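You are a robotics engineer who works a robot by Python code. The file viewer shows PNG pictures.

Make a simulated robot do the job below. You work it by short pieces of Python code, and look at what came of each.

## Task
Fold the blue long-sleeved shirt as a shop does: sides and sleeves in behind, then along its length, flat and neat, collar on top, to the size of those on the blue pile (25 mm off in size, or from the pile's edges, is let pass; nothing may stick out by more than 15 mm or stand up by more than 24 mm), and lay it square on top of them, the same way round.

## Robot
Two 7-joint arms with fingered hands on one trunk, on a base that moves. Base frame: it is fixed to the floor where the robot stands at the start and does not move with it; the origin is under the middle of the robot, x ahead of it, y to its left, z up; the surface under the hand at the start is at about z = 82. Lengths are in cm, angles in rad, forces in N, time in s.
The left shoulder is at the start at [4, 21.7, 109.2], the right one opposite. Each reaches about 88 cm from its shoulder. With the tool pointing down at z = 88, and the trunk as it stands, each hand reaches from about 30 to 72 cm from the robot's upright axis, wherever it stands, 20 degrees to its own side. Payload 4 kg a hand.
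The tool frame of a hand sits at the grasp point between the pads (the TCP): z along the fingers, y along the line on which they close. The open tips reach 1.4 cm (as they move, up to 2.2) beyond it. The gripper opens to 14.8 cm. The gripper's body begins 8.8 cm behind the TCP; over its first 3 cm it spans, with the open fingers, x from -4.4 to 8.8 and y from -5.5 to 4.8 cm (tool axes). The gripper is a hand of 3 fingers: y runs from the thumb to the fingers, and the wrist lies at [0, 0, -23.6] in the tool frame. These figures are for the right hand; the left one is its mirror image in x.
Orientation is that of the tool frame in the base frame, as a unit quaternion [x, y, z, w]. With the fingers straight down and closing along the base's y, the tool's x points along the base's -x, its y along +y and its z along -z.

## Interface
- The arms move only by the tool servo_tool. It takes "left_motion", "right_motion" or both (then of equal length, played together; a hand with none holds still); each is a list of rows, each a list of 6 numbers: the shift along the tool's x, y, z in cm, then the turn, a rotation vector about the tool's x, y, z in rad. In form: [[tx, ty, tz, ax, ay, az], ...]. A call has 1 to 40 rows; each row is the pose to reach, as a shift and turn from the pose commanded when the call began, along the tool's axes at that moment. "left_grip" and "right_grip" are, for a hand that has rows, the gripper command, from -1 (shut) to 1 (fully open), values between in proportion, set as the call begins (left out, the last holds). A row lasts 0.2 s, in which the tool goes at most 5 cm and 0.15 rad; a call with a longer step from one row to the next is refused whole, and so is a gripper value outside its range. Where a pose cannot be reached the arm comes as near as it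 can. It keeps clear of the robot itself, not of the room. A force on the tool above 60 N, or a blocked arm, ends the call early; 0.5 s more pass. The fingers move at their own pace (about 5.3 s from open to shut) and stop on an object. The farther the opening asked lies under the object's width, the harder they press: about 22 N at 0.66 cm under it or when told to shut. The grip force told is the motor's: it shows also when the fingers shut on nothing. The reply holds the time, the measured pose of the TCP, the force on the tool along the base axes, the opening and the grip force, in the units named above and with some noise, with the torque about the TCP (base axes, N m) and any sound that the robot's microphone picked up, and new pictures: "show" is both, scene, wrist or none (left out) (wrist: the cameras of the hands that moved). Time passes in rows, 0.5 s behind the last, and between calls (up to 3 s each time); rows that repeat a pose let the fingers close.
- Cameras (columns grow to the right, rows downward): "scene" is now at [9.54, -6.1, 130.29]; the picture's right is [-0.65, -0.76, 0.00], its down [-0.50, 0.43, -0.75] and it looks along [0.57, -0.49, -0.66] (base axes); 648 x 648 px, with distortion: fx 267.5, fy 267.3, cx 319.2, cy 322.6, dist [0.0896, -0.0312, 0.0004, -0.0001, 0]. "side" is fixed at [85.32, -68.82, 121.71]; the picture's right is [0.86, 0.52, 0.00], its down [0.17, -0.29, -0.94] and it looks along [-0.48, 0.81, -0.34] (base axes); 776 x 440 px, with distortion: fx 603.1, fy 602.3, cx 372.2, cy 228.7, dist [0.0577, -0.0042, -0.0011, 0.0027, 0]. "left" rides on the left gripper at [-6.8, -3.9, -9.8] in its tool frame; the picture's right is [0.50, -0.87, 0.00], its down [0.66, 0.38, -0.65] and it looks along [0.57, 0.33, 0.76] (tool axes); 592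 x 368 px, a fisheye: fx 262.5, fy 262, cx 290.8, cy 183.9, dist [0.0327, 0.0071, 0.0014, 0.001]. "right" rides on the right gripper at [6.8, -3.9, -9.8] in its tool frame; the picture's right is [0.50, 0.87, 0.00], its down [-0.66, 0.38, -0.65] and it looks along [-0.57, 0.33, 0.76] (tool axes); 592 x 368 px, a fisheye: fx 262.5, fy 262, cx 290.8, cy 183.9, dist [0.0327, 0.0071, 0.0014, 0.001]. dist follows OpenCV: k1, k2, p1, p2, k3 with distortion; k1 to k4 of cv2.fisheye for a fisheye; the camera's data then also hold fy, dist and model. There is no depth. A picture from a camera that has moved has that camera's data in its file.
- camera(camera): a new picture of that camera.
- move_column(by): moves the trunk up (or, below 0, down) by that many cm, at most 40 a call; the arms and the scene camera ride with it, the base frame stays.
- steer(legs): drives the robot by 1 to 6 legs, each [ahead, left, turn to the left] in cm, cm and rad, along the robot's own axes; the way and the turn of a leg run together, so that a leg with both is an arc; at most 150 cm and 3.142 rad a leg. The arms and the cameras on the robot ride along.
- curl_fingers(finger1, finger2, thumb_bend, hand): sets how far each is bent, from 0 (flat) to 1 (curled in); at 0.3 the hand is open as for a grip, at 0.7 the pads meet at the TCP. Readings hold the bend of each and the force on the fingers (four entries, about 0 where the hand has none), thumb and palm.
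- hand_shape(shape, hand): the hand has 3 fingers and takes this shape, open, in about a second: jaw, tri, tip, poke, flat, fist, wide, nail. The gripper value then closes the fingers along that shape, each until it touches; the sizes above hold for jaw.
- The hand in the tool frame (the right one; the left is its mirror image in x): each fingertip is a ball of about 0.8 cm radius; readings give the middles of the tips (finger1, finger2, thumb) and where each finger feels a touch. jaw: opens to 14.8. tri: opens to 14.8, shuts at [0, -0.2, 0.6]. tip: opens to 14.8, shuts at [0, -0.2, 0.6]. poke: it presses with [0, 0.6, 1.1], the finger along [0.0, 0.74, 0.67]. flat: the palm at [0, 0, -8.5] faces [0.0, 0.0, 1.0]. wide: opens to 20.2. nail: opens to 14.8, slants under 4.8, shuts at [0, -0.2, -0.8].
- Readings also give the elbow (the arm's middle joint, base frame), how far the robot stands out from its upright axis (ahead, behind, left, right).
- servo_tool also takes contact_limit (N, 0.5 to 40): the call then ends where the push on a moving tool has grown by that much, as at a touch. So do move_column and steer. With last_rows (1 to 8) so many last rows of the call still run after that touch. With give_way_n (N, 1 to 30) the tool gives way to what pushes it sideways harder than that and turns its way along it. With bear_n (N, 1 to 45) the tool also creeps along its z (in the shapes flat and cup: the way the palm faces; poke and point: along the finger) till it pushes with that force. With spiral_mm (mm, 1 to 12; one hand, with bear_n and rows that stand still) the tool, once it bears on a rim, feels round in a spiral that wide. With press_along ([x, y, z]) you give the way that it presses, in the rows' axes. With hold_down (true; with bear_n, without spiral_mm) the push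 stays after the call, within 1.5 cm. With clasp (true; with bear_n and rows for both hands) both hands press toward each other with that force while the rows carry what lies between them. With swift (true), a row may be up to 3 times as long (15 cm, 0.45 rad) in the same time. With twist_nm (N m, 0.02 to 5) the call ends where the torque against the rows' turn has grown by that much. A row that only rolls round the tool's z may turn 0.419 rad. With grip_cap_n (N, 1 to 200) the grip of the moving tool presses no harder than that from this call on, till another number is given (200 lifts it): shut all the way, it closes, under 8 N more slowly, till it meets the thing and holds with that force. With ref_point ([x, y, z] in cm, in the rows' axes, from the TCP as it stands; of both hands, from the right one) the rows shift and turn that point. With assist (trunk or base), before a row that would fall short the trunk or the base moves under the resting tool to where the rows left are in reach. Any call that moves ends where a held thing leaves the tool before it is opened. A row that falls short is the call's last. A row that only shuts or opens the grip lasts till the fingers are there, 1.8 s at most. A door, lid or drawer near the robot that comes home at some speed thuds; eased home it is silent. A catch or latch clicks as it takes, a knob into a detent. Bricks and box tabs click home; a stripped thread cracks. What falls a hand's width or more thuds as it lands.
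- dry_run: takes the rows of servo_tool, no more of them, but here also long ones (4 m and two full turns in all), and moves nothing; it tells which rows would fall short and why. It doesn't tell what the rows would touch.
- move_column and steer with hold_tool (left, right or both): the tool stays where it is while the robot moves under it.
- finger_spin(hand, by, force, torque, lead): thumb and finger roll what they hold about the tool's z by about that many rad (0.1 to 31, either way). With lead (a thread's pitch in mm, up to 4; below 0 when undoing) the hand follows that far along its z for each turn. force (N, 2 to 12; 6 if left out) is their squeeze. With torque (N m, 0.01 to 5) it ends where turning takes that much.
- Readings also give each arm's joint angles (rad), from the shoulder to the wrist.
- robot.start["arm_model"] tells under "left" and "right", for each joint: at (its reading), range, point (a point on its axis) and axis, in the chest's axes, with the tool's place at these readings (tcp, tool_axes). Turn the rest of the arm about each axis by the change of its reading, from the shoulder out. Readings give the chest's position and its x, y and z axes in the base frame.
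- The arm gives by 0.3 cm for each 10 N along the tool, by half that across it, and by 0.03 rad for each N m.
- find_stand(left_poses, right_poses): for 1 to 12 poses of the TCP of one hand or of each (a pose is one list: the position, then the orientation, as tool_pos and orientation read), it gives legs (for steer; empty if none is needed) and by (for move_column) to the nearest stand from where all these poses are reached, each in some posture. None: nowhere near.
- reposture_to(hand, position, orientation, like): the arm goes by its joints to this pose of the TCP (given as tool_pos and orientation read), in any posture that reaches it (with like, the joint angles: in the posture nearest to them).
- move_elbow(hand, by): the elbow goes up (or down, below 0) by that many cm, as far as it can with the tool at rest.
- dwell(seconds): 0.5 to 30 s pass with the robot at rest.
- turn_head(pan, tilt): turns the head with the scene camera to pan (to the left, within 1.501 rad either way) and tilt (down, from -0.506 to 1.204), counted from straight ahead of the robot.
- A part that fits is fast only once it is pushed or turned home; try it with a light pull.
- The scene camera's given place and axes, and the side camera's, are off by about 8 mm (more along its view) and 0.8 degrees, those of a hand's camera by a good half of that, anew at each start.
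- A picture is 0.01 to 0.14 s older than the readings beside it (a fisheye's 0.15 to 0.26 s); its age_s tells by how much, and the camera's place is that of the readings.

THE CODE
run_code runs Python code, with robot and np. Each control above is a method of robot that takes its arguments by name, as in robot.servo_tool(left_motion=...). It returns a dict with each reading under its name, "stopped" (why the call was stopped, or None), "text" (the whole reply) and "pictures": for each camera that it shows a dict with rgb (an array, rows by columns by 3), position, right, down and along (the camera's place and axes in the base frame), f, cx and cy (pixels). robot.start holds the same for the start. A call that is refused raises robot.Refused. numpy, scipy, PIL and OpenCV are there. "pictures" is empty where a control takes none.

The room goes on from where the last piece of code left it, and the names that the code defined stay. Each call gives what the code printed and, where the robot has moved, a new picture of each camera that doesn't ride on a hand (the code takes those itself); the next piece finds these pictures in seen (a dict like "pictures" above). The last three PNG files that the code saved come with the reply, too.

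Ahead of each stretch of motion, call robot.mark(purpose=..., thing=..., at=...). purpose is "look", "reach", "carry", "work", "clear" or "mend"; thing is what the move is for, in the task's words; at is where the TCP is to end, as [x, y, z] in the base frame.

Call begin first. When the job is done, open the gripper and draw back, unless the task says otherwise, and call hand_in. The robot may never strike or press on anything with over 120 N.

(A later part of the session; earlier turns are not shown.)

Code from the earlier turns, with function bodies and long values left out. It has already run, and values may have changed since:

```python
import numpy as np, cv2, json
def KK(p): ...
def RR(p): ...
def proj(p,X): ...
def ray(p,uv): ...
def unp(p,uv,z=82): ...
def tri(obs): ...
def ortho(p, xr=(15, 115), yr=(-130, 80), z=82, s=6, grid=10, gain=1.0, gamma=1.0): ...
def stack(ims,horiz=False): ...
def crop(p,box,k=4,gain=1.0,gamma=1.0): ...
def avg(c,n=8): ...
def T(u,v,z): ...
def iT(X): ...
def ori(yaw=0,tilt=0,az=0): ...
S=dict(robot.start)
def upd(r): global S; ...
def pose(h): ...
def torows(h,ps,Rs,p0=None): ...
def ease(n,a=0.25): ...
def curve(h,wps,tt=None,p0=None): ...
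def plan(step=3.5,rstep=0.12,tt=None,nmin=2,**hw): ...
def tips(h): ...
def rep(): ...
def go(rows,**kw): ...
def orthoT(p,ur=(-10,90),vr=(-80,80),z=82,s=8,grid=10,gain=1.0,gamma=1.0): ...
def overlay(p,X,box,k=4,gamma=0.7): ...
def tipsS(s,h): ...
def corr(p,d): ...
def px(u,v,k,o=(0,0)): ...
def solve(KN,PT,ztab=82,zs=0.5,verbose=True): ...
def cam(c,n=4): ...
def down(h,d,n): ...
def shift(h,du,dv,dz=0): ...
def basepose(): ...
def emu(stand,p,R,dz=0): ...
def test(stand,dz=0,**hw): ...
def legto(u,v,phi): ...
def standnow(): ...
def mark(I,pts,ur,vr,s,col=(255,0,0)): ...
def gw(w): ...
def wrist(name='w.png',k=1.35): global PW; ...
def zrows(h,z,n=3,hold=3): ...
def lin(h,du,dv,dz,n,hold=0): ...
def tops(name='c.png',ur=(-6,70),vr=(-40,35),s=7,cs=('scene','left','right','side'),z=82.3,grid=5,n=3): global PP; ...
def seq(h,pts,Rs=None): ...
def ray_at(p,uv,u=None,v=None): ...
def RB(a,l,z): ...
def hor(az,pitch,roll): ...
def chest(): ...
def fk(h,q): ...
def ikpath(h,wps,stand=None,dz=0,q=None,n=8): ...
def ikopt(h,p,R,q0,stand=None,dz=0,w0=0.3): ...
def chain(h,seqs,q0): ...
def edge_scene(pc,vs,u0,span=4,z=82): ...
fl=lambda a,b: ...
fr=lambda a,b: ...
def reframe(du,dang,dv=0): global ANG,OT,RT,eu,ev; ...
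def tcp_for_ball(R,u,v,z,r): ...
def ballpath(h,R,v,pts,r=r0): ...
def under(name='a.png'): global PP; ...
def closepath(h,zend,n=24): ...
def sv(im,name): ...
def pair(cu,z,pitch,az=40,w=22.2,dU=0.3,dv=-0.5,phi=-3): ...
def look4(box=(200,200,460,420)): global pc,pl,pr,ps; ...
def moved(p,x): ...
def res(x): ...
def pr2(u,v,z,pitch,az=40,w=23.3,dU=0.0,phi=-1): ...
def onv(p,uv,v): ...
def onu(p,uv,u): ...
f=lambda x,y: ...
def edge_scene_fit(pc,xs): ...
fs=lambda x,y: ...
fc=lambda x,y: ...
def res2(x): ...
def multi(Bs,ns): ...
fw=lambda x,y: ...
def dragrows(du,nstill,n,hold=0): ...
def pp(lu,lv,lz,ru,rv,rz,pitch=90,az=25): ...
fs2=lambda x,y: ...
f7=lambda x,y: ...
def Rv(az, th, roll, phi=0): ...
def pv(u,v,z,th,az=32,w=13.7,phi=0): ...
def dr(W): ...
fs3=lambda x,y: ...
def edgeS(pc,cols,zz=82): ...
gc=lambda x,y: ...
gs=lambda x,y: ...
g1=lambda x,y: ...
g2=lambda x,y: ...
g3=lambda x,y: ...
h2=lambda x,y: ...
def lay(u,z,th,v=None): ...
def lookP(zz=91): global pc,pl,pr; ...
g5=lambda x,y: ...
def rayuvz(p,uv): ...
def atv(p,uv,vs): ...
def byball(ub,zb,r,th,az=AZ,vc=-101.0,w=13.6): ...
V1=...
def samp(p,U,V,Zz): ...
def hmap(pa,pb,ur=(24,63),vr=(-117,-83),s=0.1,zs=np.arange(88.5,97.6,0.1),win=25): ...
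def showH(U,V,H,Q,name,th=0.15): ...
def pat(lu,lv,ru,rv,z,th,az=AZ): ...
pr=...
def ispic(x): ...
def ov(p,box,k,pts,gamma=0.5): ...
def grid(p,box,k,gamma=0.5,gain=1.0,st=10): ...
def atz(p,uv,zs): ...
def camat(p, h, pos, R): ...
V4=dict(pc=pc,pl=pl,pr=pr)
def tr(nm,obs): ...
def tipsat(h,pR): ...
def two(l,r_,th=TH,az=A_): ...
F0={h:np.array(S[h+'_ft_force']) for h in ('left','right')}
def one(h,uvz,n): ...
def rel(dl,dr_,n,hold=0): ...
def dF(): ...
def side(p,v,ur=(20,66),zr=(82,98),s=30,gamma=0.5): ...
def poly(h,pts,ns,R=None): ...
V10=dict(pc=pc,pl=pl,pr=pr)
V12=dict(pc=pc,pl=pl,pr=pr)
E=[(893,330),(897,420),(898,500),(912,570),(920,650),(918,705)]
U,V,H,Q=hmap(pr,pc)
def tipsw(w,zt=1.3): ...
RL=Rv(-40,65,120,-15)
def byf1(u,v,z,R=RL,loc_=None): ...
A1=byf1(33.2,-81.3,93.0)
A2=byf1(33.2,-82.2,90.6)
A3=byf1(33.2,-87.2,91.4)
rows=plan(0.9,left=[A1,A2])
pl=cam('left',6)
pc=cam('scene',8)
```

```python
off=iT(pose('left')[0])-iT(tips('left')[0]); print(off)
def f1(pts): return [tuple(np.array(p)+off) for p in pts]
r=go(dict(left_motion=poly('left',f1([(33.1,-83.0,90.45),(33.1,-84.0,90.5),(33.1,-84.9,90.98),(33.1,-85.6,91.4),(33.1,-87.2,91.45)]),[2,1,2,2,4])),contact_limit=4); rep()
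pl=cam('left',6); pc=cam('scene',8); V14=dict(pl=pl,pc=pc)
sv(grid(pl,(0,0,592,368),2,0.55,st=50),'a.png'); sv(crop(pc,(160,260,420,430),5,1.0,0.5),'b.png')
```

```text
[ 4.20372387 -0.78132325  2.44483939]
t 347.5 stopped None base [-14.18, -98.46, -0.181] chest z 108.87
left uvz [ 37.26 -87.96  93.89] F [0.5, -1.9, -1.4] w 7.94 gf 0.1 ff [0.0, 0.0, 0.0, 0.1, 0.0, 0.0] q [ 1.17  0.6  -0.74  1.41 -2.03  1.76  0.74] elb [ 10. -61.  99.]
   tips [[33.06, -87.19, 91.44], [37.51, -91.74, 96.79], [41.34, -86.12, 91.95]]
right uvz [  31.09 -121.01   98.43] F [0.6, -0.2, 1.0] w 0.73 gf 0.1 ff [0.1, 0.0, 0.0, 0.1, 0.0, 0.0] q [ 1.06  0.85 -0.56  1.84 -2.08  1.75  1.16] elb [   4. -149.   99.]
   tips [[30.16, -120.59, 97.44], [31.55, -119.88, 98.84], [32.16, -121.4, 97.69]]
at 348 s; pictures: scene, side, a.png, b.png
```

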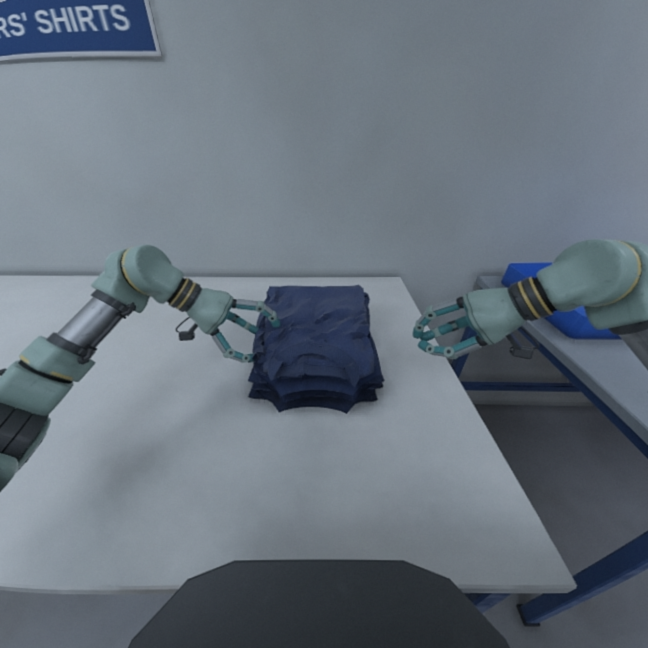

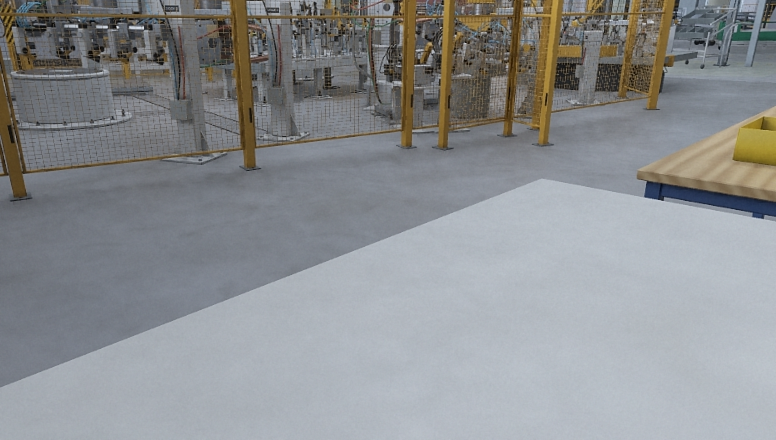

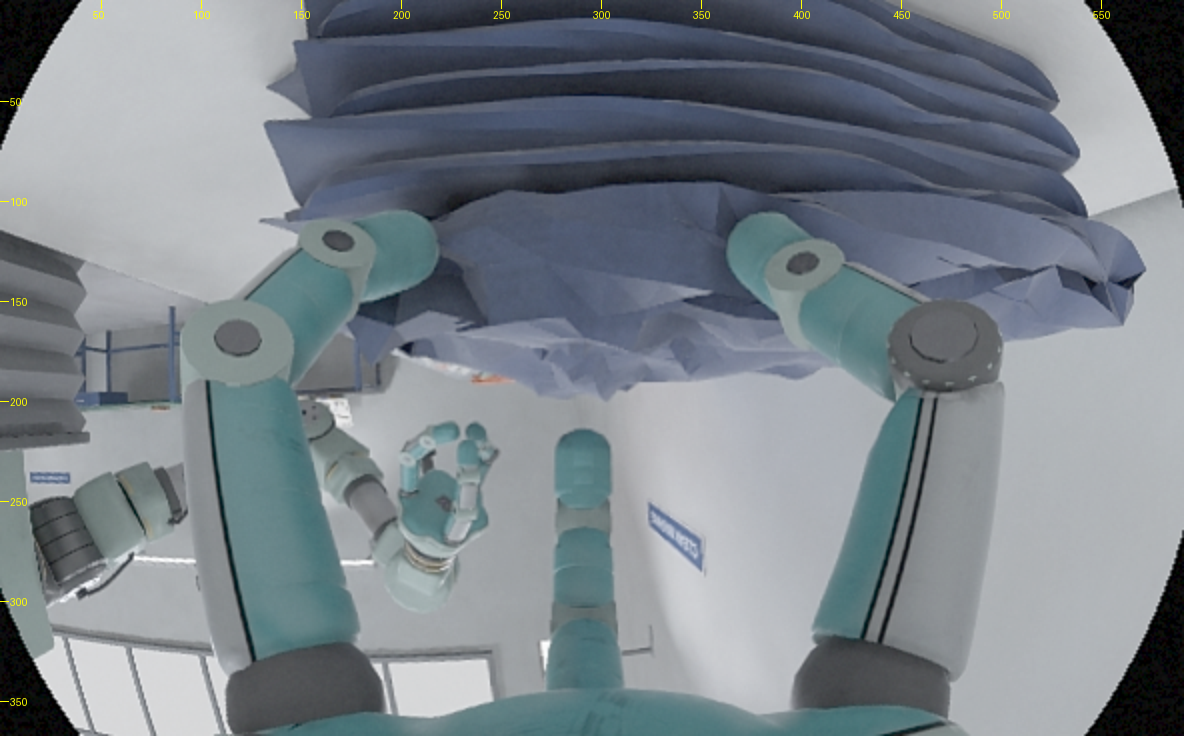

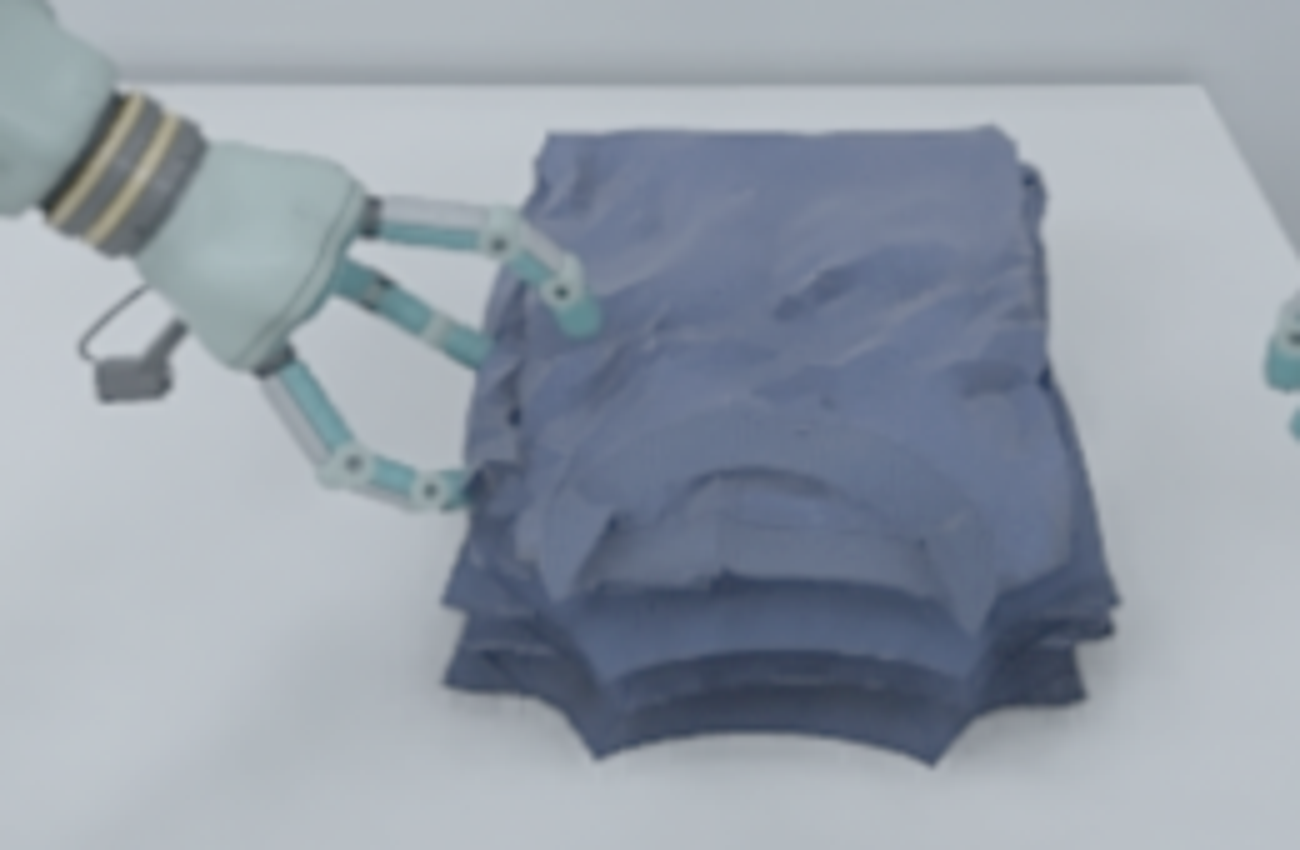

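```python
robot.mark(purpose="clear",thing="blue long-sleeved shirt on the blue pile",at=[float(x) for x in T(*f1([(33.1,-81.0,91.6)])[0])])
r=go(dict(left_motion=poly('left',f1([(33.1,-85.6,91.5),(33.1,-81.0,91.6)]),[3,4]))); rep()
pl=cam('left',6); pc=cam('scene',12); V15=dict(pl=pl,pc=pc)
sv(grid(pl,(150,80,540,220),4,0.55,st=10),'a.png'); sv(grid(pc,(220,275,400,420),8,0.45,1.1),'b.png')
sv(np.vstack([side(pl,-86,zr=(86,98)),side(pl,-100,zr=(88,99))]),'c.png')
```

```text
t 349.4 stopped None base [-14.18, -98.46, -0.181] chest z 108.87
left uvz [ 37.35 -81.77  94.04] F [0.4, -2.0, -2.1] w 7.94 gf 0.0 ff [0.0, 0.0, 0.0, 0.0, 0.0, 0.0] q [ 1.19  0.7  -0.75  1.33 -1.96  1.81  0.58] elb [  9. -58. 100.]
   tips [[33.15, -81.0, 91.59], [37.61, -85.55, 96.95], [41.43, -79.92, 92.1]]
right uvz [  31.09 -120.98   98.44] F [0.6, -0.2, 1.1] w 0.73 gf 0.0 ff [0.0, 0.1, 0.1, 0.0, 0.0, 0.0] q [ 1.05  0.85 -0.56  1.84 -2.08  1.75  1.16] elb [   4. -149.   99.]
   tips [[30.15, -120.56, 97.45], [31.55, -119.85, 98.85], [32.16, -121.37, 97.7]]
at 349 s; pictures: scene, side, a.png, b.png, c.png
```

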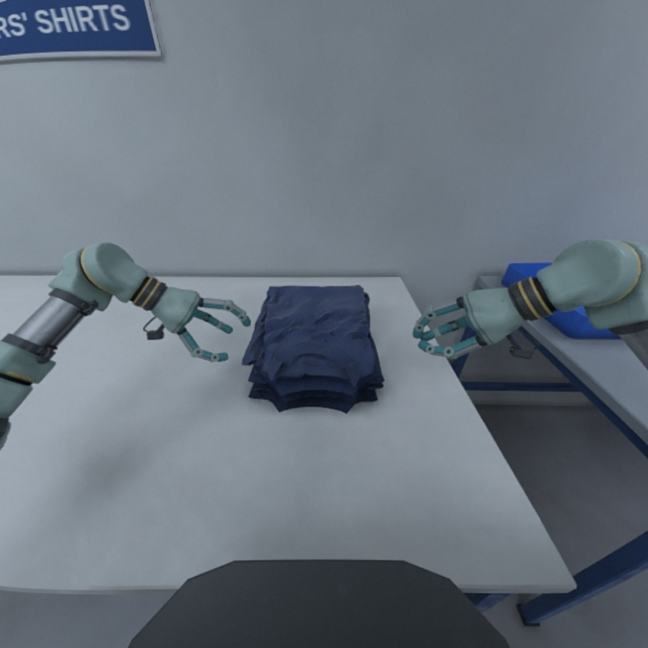

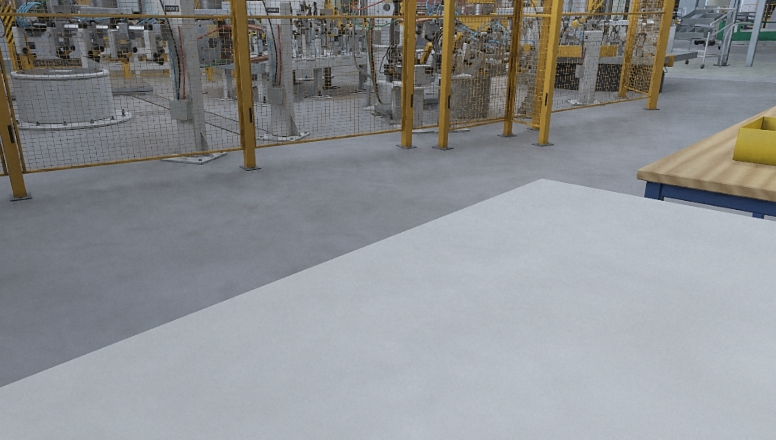

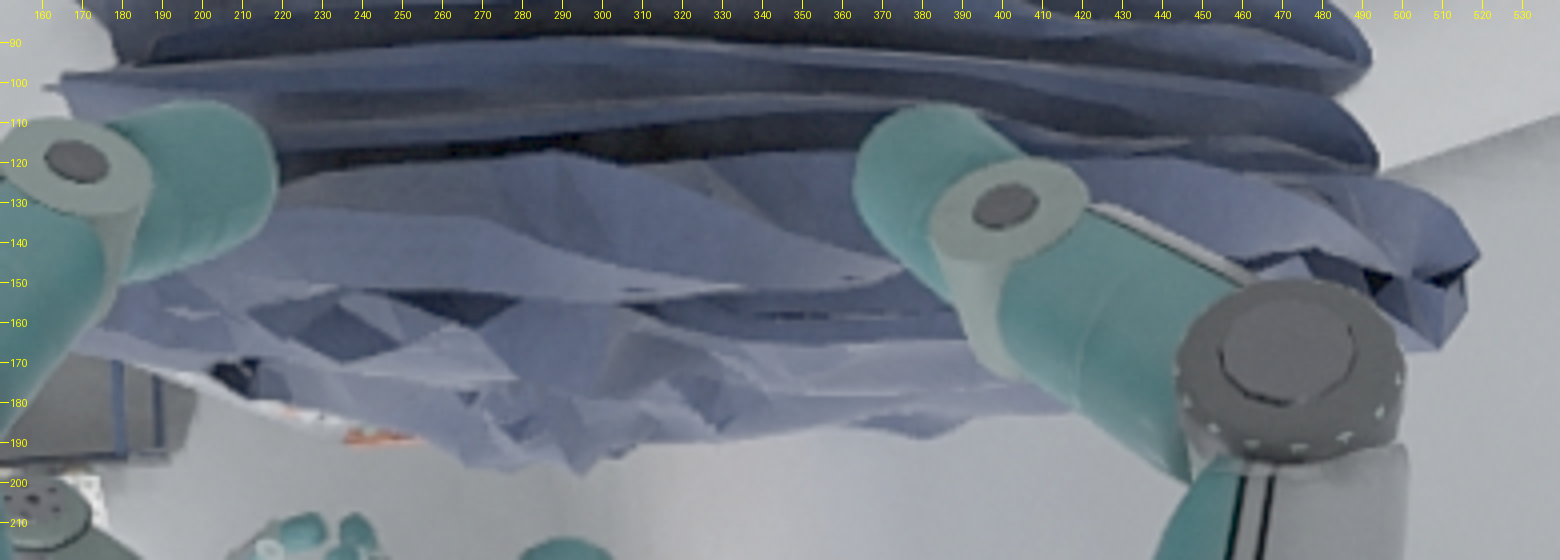

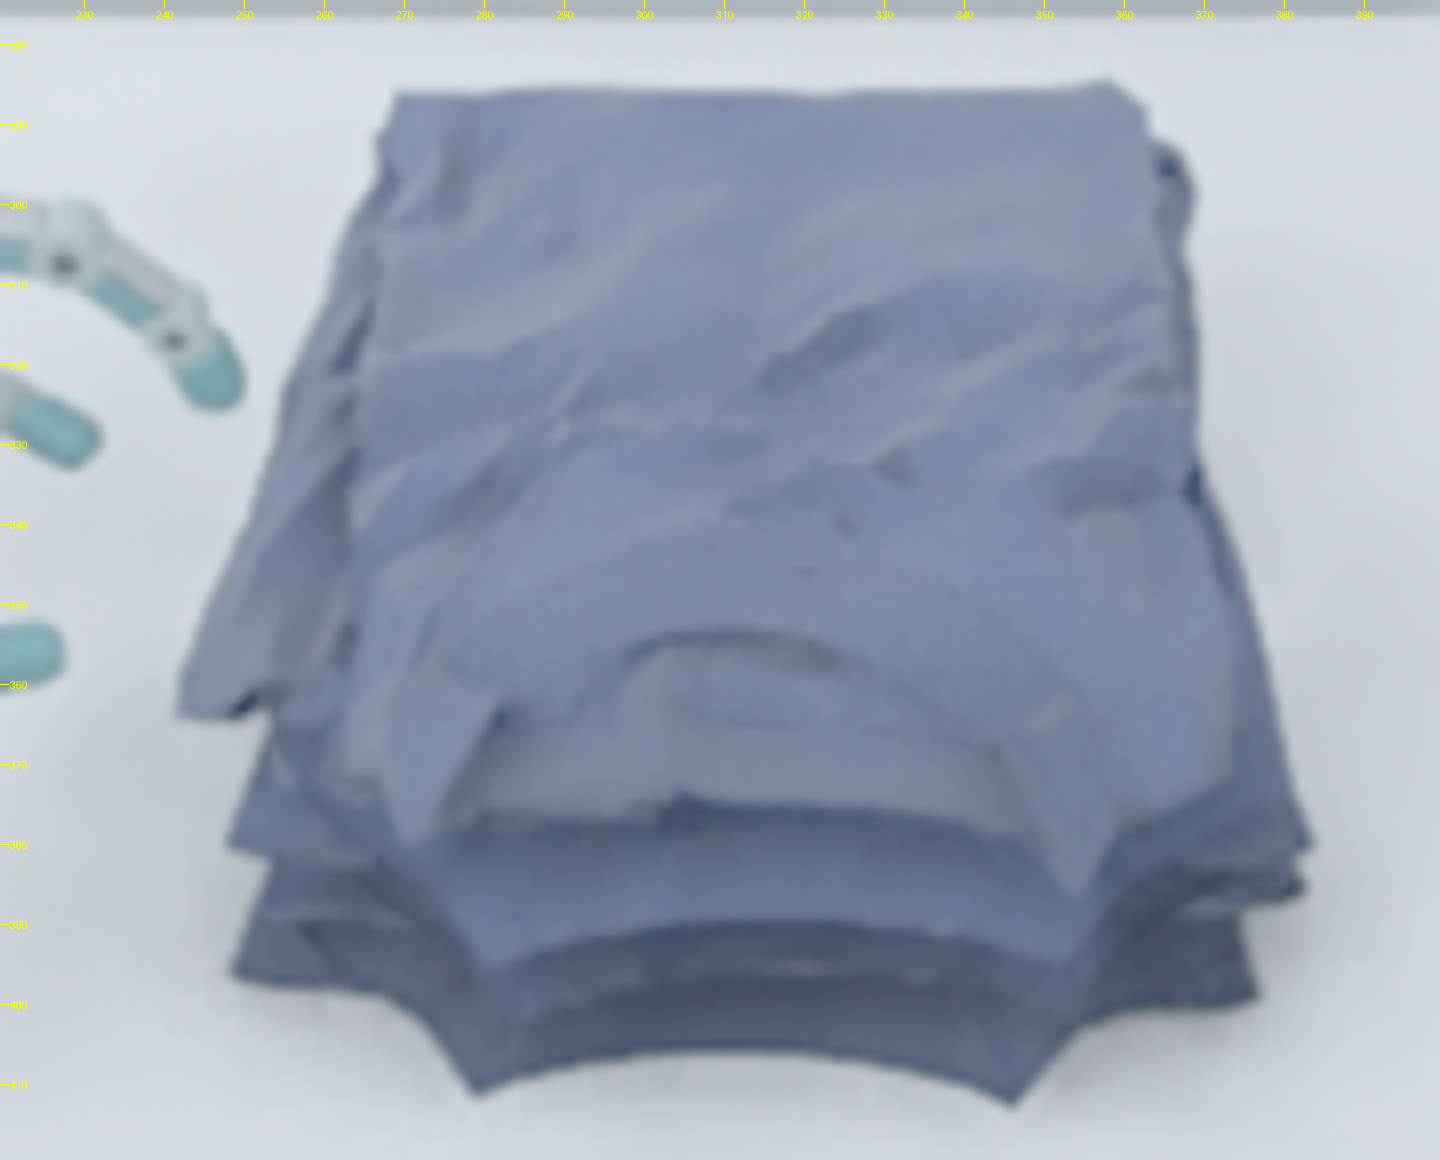

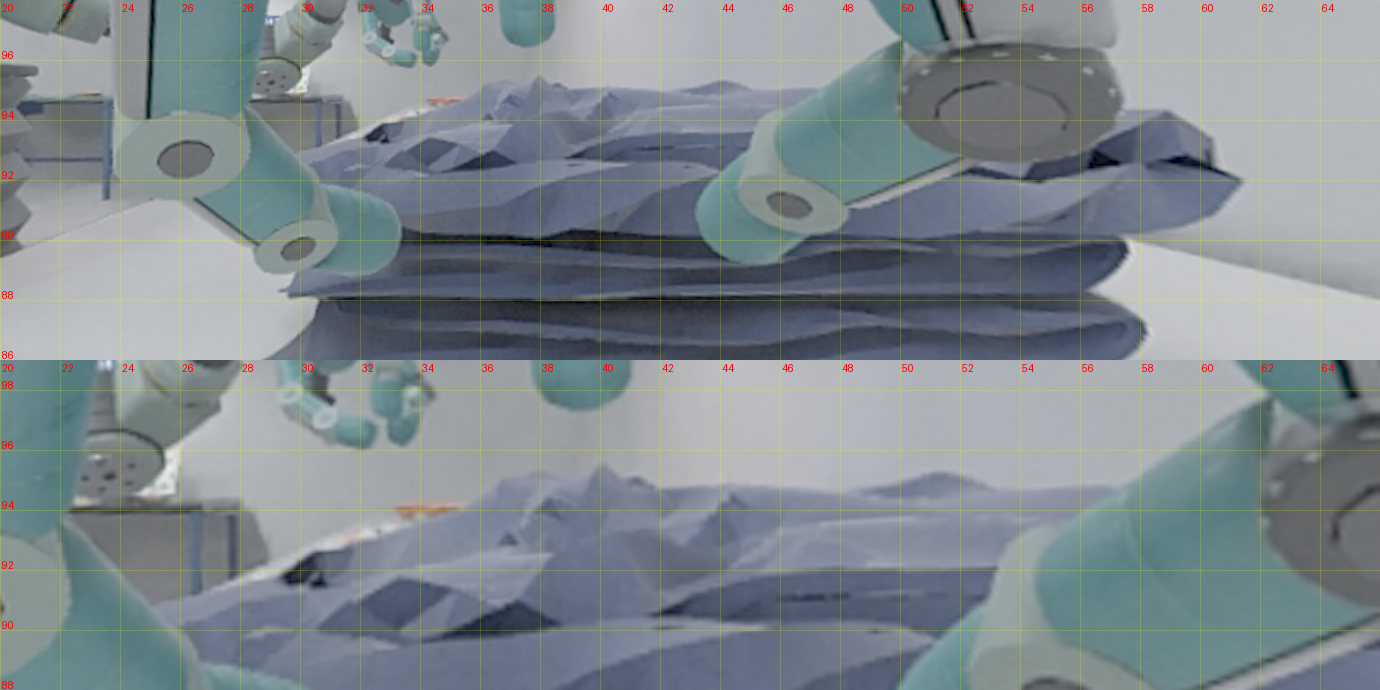

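```python
lt=np.array(S['left_fingertips']); print(lt)
R2=Rv(-40,66.5,120,-19)
print(iT(T(0,0,0)+R2.apply(lt)).round(2))
Wa=byf1(33.3,-83.0,93.6,R2,lt[0]); Wb=byf1(33.3,-86.2,93.9,R2,lt[0]); Wc=byf1(33.3,-86.6,92.5,R2,lt[0]); Wd=byf1(33.3,-86.6,91.1,R2,lt[0]); We=byf1(33.3,-89.0,91.4,R2,lt[0])
print(robot.dry_run(left_motion=torows('left',[w[0] for w in (Wa,Wb,Wc,Wd,We)],[R2]*5))['text'].split('\n')[0])
robot.mark(purpose="mend",thing="blue long-sleeved shirt (roll the left hem edge in)",at=[float(x) for x in We[0]])
r=go(plan(1.6,left=[Wa,Wb,Wc])); F0['left']=np.array(S['left_ft_force'])
r=go(one('left',iT(Wd[0]),6),contact_limit=3); rep(); print(dF())
V16=dict(pl=cam('left',4),pc=cam('scene',8))
rows=rel((0,-2.4,0),(0,0,0),6,1); r=go(dict(left_motion=rows['left_motion'])); rep(); print(dF())
pl=cam('left',6); pc=cam('scene',12); V17=dict(pl=pl,pc=pc)
sv(np.vstack([np.asarray(grid(V['pl'],(120,50,560,220),3,0.55,st=20)) for V in (V16,V17)]),'a.png'); sv(np.hstack([np.asarray(grid(V['pc'],(220,275,310,400),8,0.45,1.1)) for V in (V16,V17)]),'b.png')
```

```text
[[-4.25  2.43  0.54]
 [ 4.07  2.4   0.68]
 [-0.1  -4.83  0.65]]
[[-4.19  1.09 -2.34]
 [ 0.05 -3.81  2.87]
 [ 4.15  1.56 -2.02]]
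every row is in reach
t 353.5 stopped stopped in row 6 (left hand): the force on the tool changed by as much as was asked; the commanded pose now lies on the row's line, as far along as the tool got base [-14.18, -98.46, -0.181] chest z 108.88
left uvz [ 37.51 -87.68  93.66] F [-0.2, -1.4, 0.8] w 8.0 gf 0.2 ff [0.0, 0.1, 0.0, 0.0, 0.1, 0.0] q [ 1.23  0.58 -0.81  1.3  -1.98  1.8   0.6 ] elb [ 11. -61. 100.]
   tips [[33.38, -86.63, 91.32], [37.51, -91.49, 96.52], [41.69, -86.14, 91.66]]
right uvz [  31.09 -121.01   98.43] F [0.8, -0.1, 1.1] w 0.73 gf 0.1 ff [0.0, 0.0, 0.0, 0.1, 0.1, 0.0] q [ 1.06  0.85 -0.56  1.84 -2.08  1.75  1.16] elb [   4. -149.   99.]
   tips [[30.16, -120.59, 97.44], [31.55, -119.88, 98.84], [32.16, -121.4, 97.69]]
{'left': [-0.9, 0.3, 1.6], 'right': [0.2, -0.1, -0.3]}
t 355.4 stopped None base [-14.18, -98.46, -0.181] chest z 108.88
left uvz [ 37.43 -90.07  93.67] F [1.8, 0.3, 1.2] w 7.94 gf 0.0 ff [0.0, 0.0, 0.0, 0.0, 0.0, 0.1] q [ 1.23  0.55 -0.82  1.32 -1.99  1.78  0.66] elb [ 12. -62. 100.]
   tips [[33.29, -89.02, 91.34], [37.44, -93.89, 96.53], [41.6, -88.53, 91.67]]
right uvz [  31.08 -121.01   98.44] F [0.7, -0.2, 1.0] w 0.73 gf 0.1 ff [0.1, 0.0, 0.0, 0.1, 0.0, 0.0] q [ 1.06  0.85 -0.56  1.84 -2.08  1.75  1.16] elb [   4. -149.   99.]
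   tips [[30.15, -120.59, 97.45], [31.54, -119.88, 98.85], [32.15, -121.4, 97.7]]
{'left': [0.8, 2.3, 2.0], 'right': [0.1, -0.2, -0.4]}
at 355 s; pictures: scene, side, a.png, b.png
```

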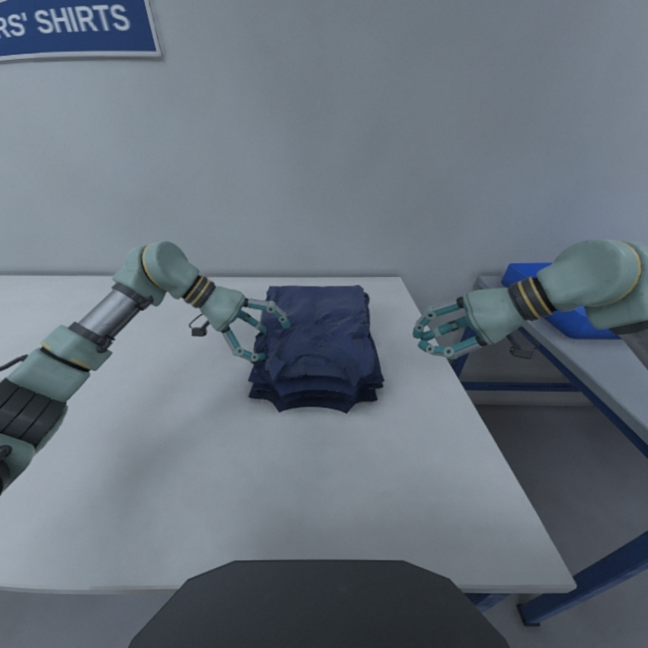

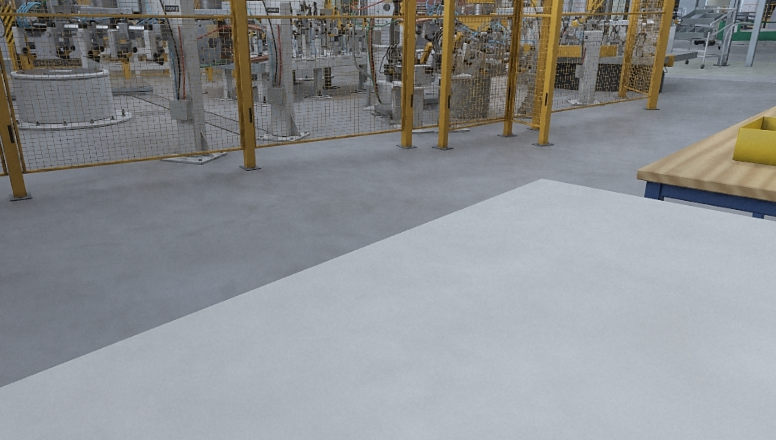

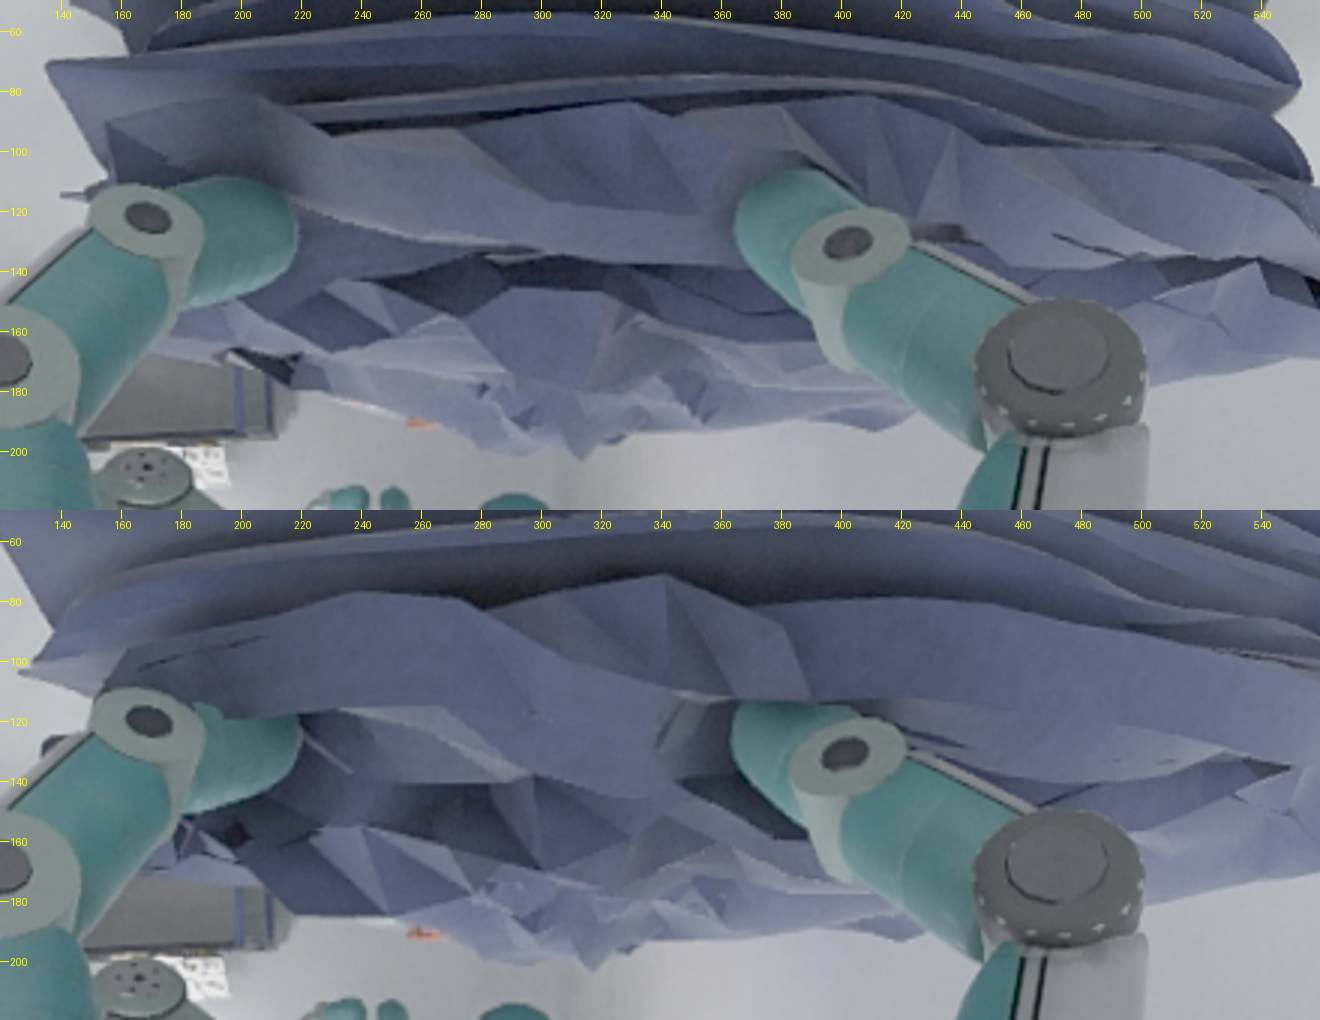

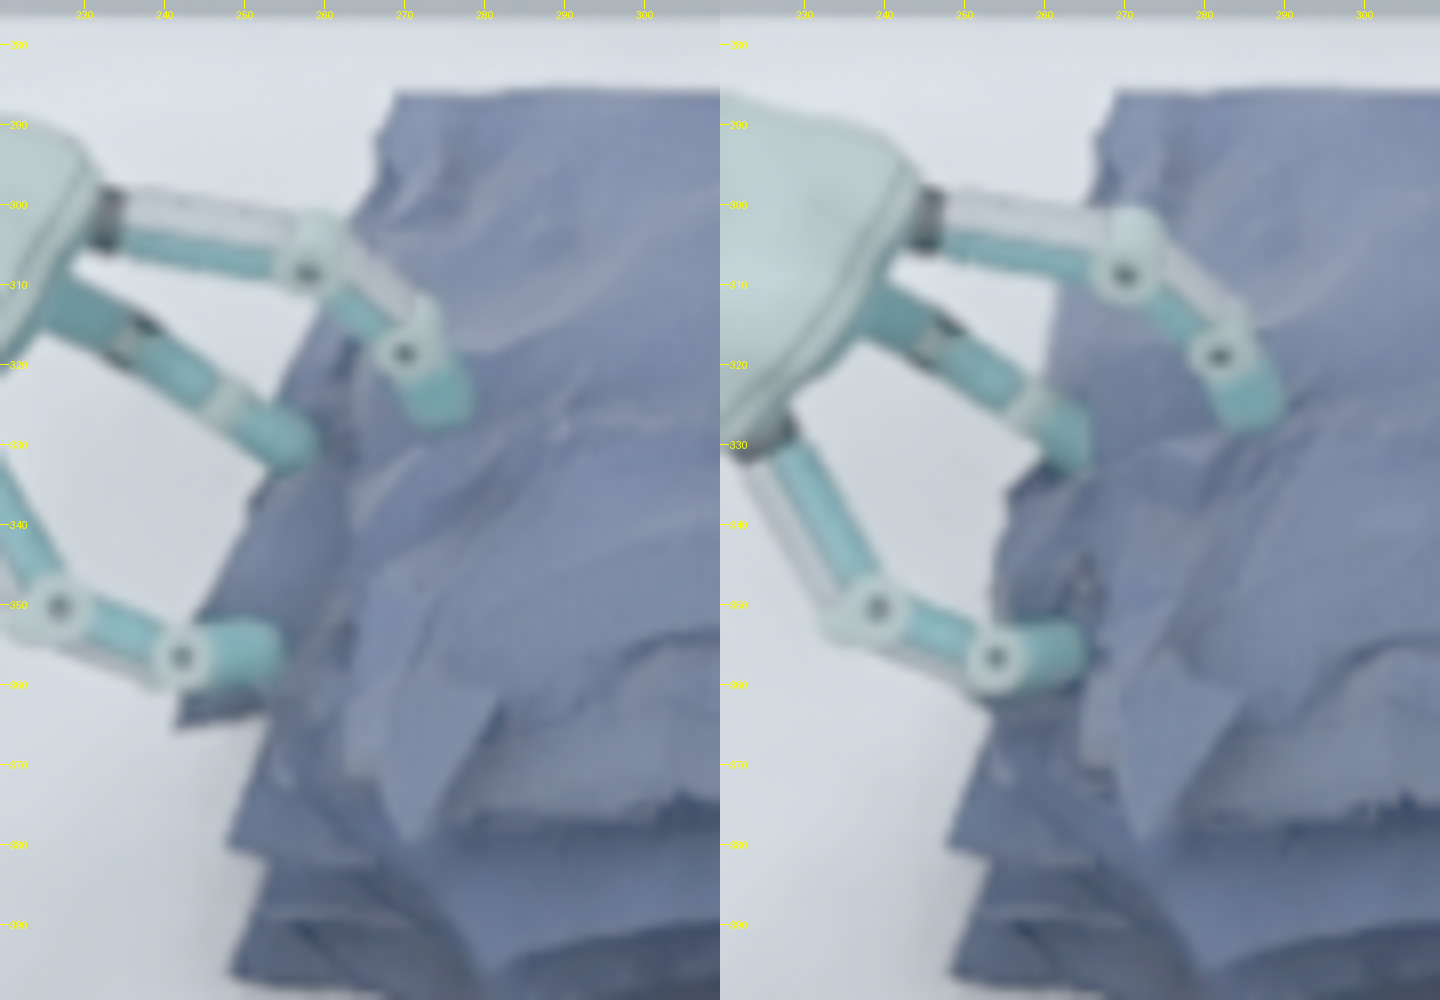

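```python
off=iT(pose('left')[0])-iT(tips('left')[0])
robot.mark(purpose="clear",thing="blue long-sleeved shirt on the blue pile",at=[float(x) for x in T(*f1([(31.5,-79.5,94.2)])[0])])
r=go(dict(left_motion=poly('left',f1([(33.3,-88.9,92.2),(33.3,-88.2,93.9),(33.1,-86.0,94.8),(31.5,-79.5,94.2)]),[2,2,2,4]))); rep()
pl=cam('left',6); pc=cam('scene',12); pr=cam('right',6); V18=dict(pl=pl,pc=pc,pr=pr)
sv(grid(pl,(150,60,540,220),4,0.55,st=10),'a.png'); sv(grid(pc,(220,275,400,420),8,0.45,1.1),'b.png')
sv(np.vstack([side(pl,-86.5,zr=(86,98)),side(pl,-93,zr=(88,99))]),'c.png')
```

```text
t 357.9 stopped None base [-14.18, -98.46, -0.181] chest z 108.88
left uvz [ 35.64 -80.53  96.54] F [1.1, -2.3, -1.3] w 8.05 gf 0.0 ff [0.0, 0.0, 0.1, 0.0, 0.0, 0.0] q [ 1.27  0.73 -0.83  1.3  -1.9   1.9   0.49] elb [  9. -57. 103.]
   tips [[31.54, -79.43, 94.23], [35.65, -84.35, 99.41], [39.81, -79.0, 94.53]]
right uvz [  31.08 -120.97   98.45] F [0.6, 0.0, 1.0] w 0.73 gf 0.0 ff [0.0, 0.1, 0.0, 0.0, 0.1, 0.0] q [ 1.05  0.85 -0.56  1.84 -2.08  1.75  1.16] elb [   4. -149.   99.]
   tips [[30.14, -120.55, 97.46], [31.54, -119.84, 98.86], [32.14, -121.36, 97.71]]
at 358 s; pictures: scene, side, a.png, b.png, c.png
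```

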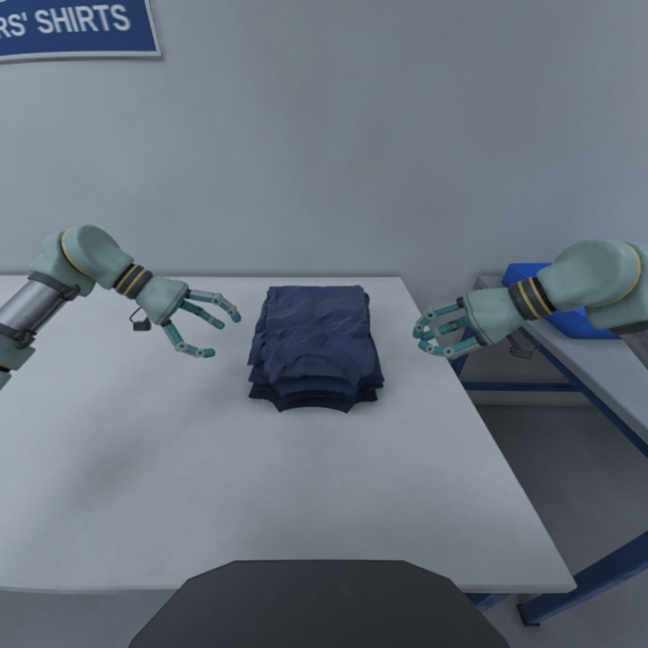

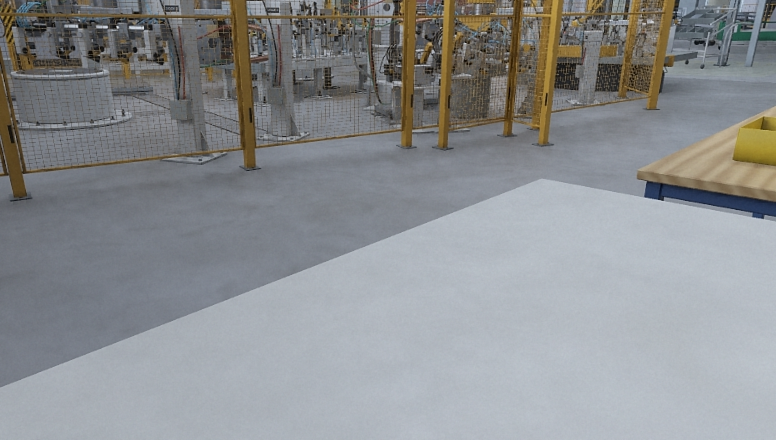

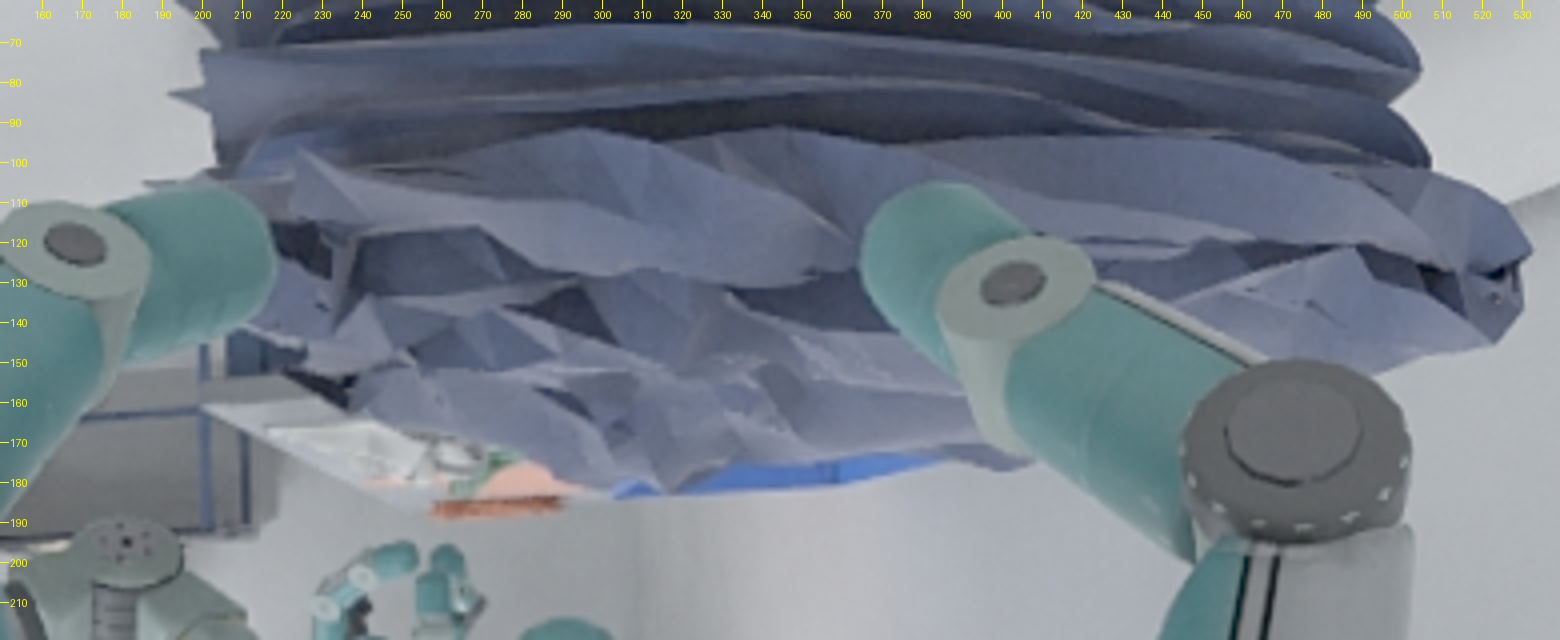

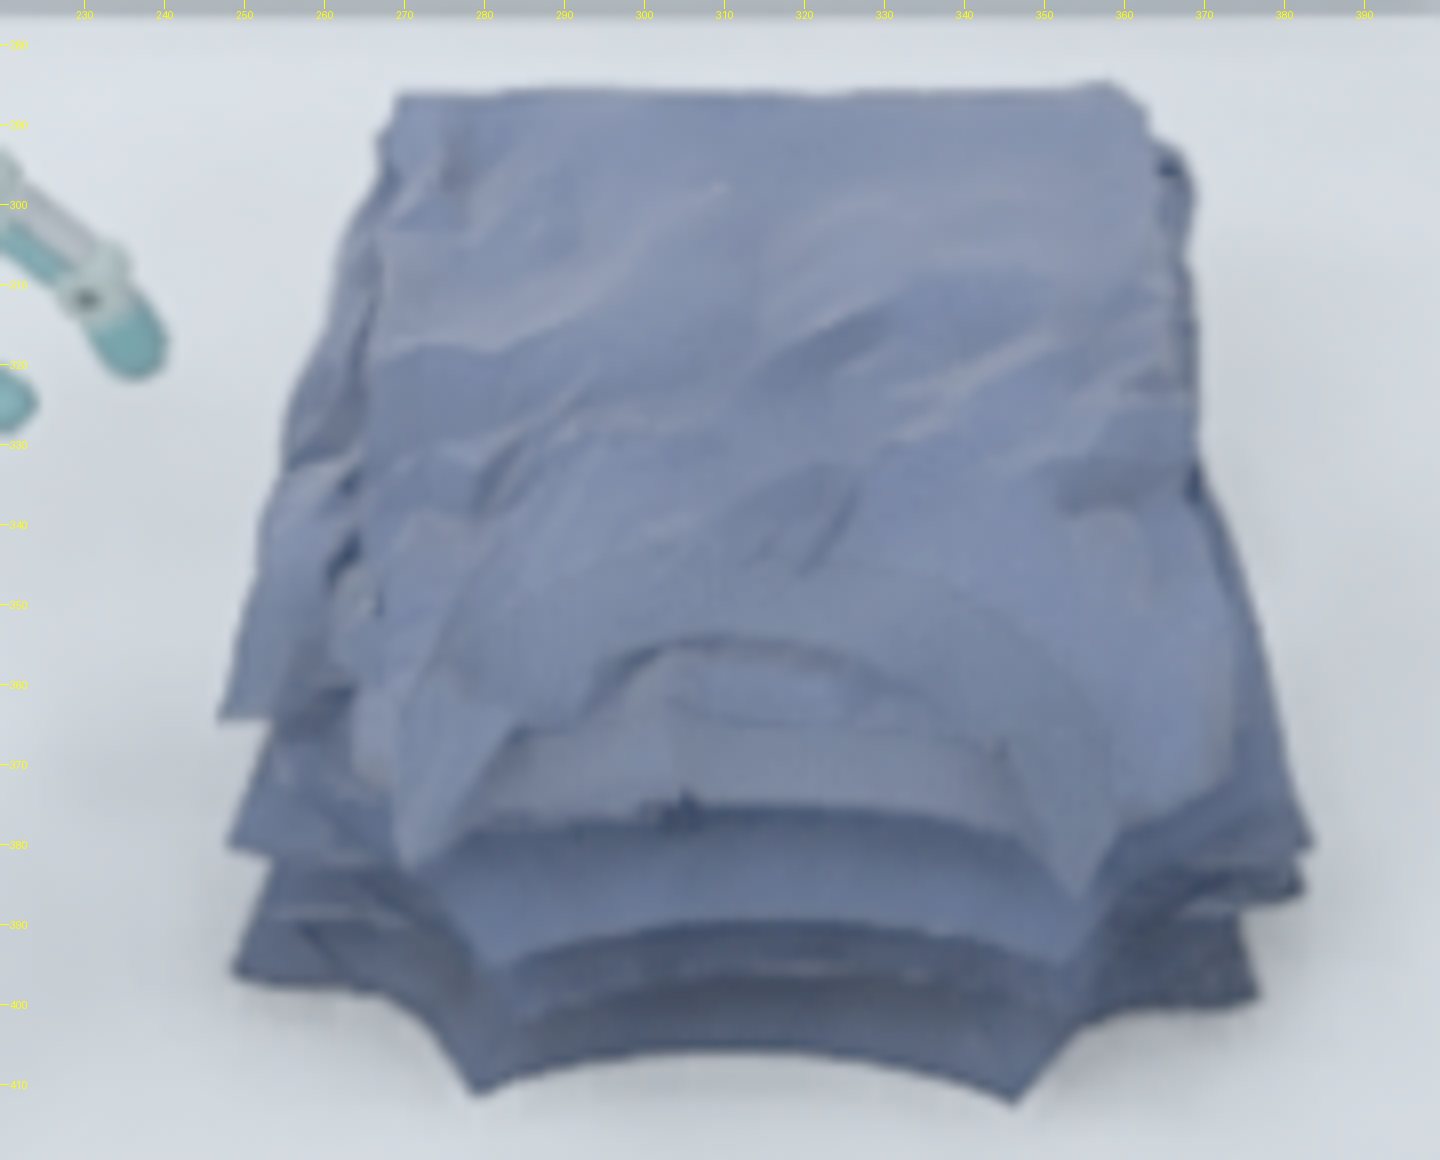

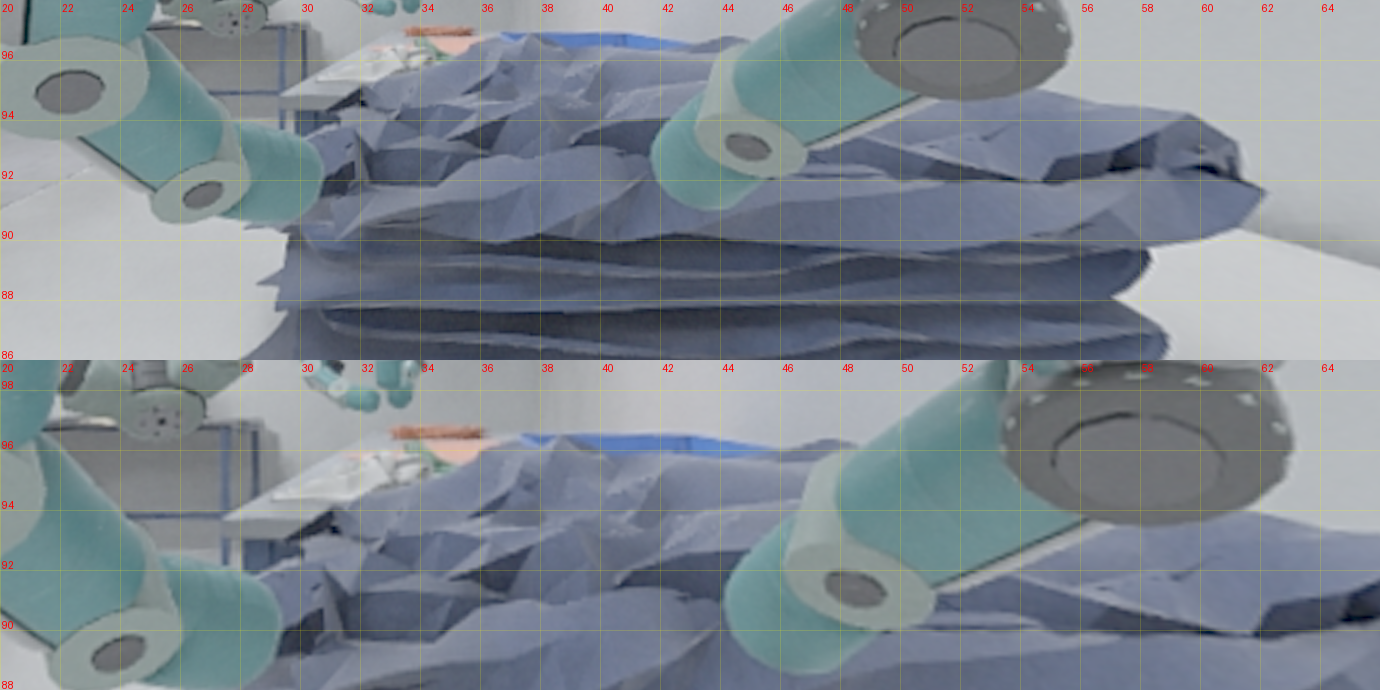

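```python
tr('hem L corner',[(pl,(223.5,95.5)),(pc,(246.7,364.5))])
tr('peak',[(pl,(316.5,183)),(V15['pl'],(294.5,199)),(V12['pl'],(274,177))])
tr('far L low',[(pl,(533,122)),(V4['pl'],(451.3,90.3)),(V1['pl'],(472.3,42.3))])
tr('far L low now',[(pl,(533,122)),(V12['pl'],(466.5,131)),(V17['pl'],(0,0))][:2])
for uv in [(266.5,292),(263,302),(261,310),(259.5,317),(255.5,325),(254.5,333),(252,340),(250.5,350),(247,363)]: print('left edge',atz(pc,uv,[91,92]))
sv(np.hstack([np.asarray(grid(pr,(345,75,415,170),10,0.42)),np.asarray(grid(V12['pr'],(345,75,415,170),10,0.42))]),'a.png')
sv(np.hstack([np.asarray(grid(pc,(255,355,305,400),14,0.42,1.15,st=5)),np.asarray(grid(V12['pc'],(255,355,305,400),14,0.42,1.15,st=5))]),'b.png')
```

```text
hem L corner [ 31.5  -85.91  90.39] [[3.2, 2.6], [-0.7, 1.4]]
peak [  41.51 -110.81   95.38] [[0.1, -0.1], [-1.0, -1.7], [0.9, 1.6]]
far L low [ 61.31 -86.01  91.86] [[-0.9, 0.8], [0.5, -0.6], [0.1, 0.1]]
far L low now [ 63.66 -87.45  91.23] [[-0.1, -0.3], [0.0, 0.2]]
left edge [[62.2, -85.2, 91.0], [60.4, -85.6, 92.0]]
left edge [[56.4, -85.2, 91.0], [54.7, -85.6, 92.0]]
left edge [[52.2, -85.3, 91.0], [50.6, -85.7, 92.0]]
left edge [[48.8, -85.6, 91.0], [47.3, -86.0, 92.0]]
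left edge [[45.2, -85.2, 91.0], [43.8, -85.6, 92.0]]
left edge [[41.9, -85.6, 91.0], [40.6, -86.0, 92.0]]
left edge [[39.3, -85.6, 91.0], [38.0, -86.0, 92.0]]
left edge [[35.8, -86.0, 91.0], [34.6, -86.4, 92.0]]
left edge [[31.7, -86.2, 91.0], [30.7, -86.5, 92.0]]
at 358 s; pictures: a.png, b.png
```

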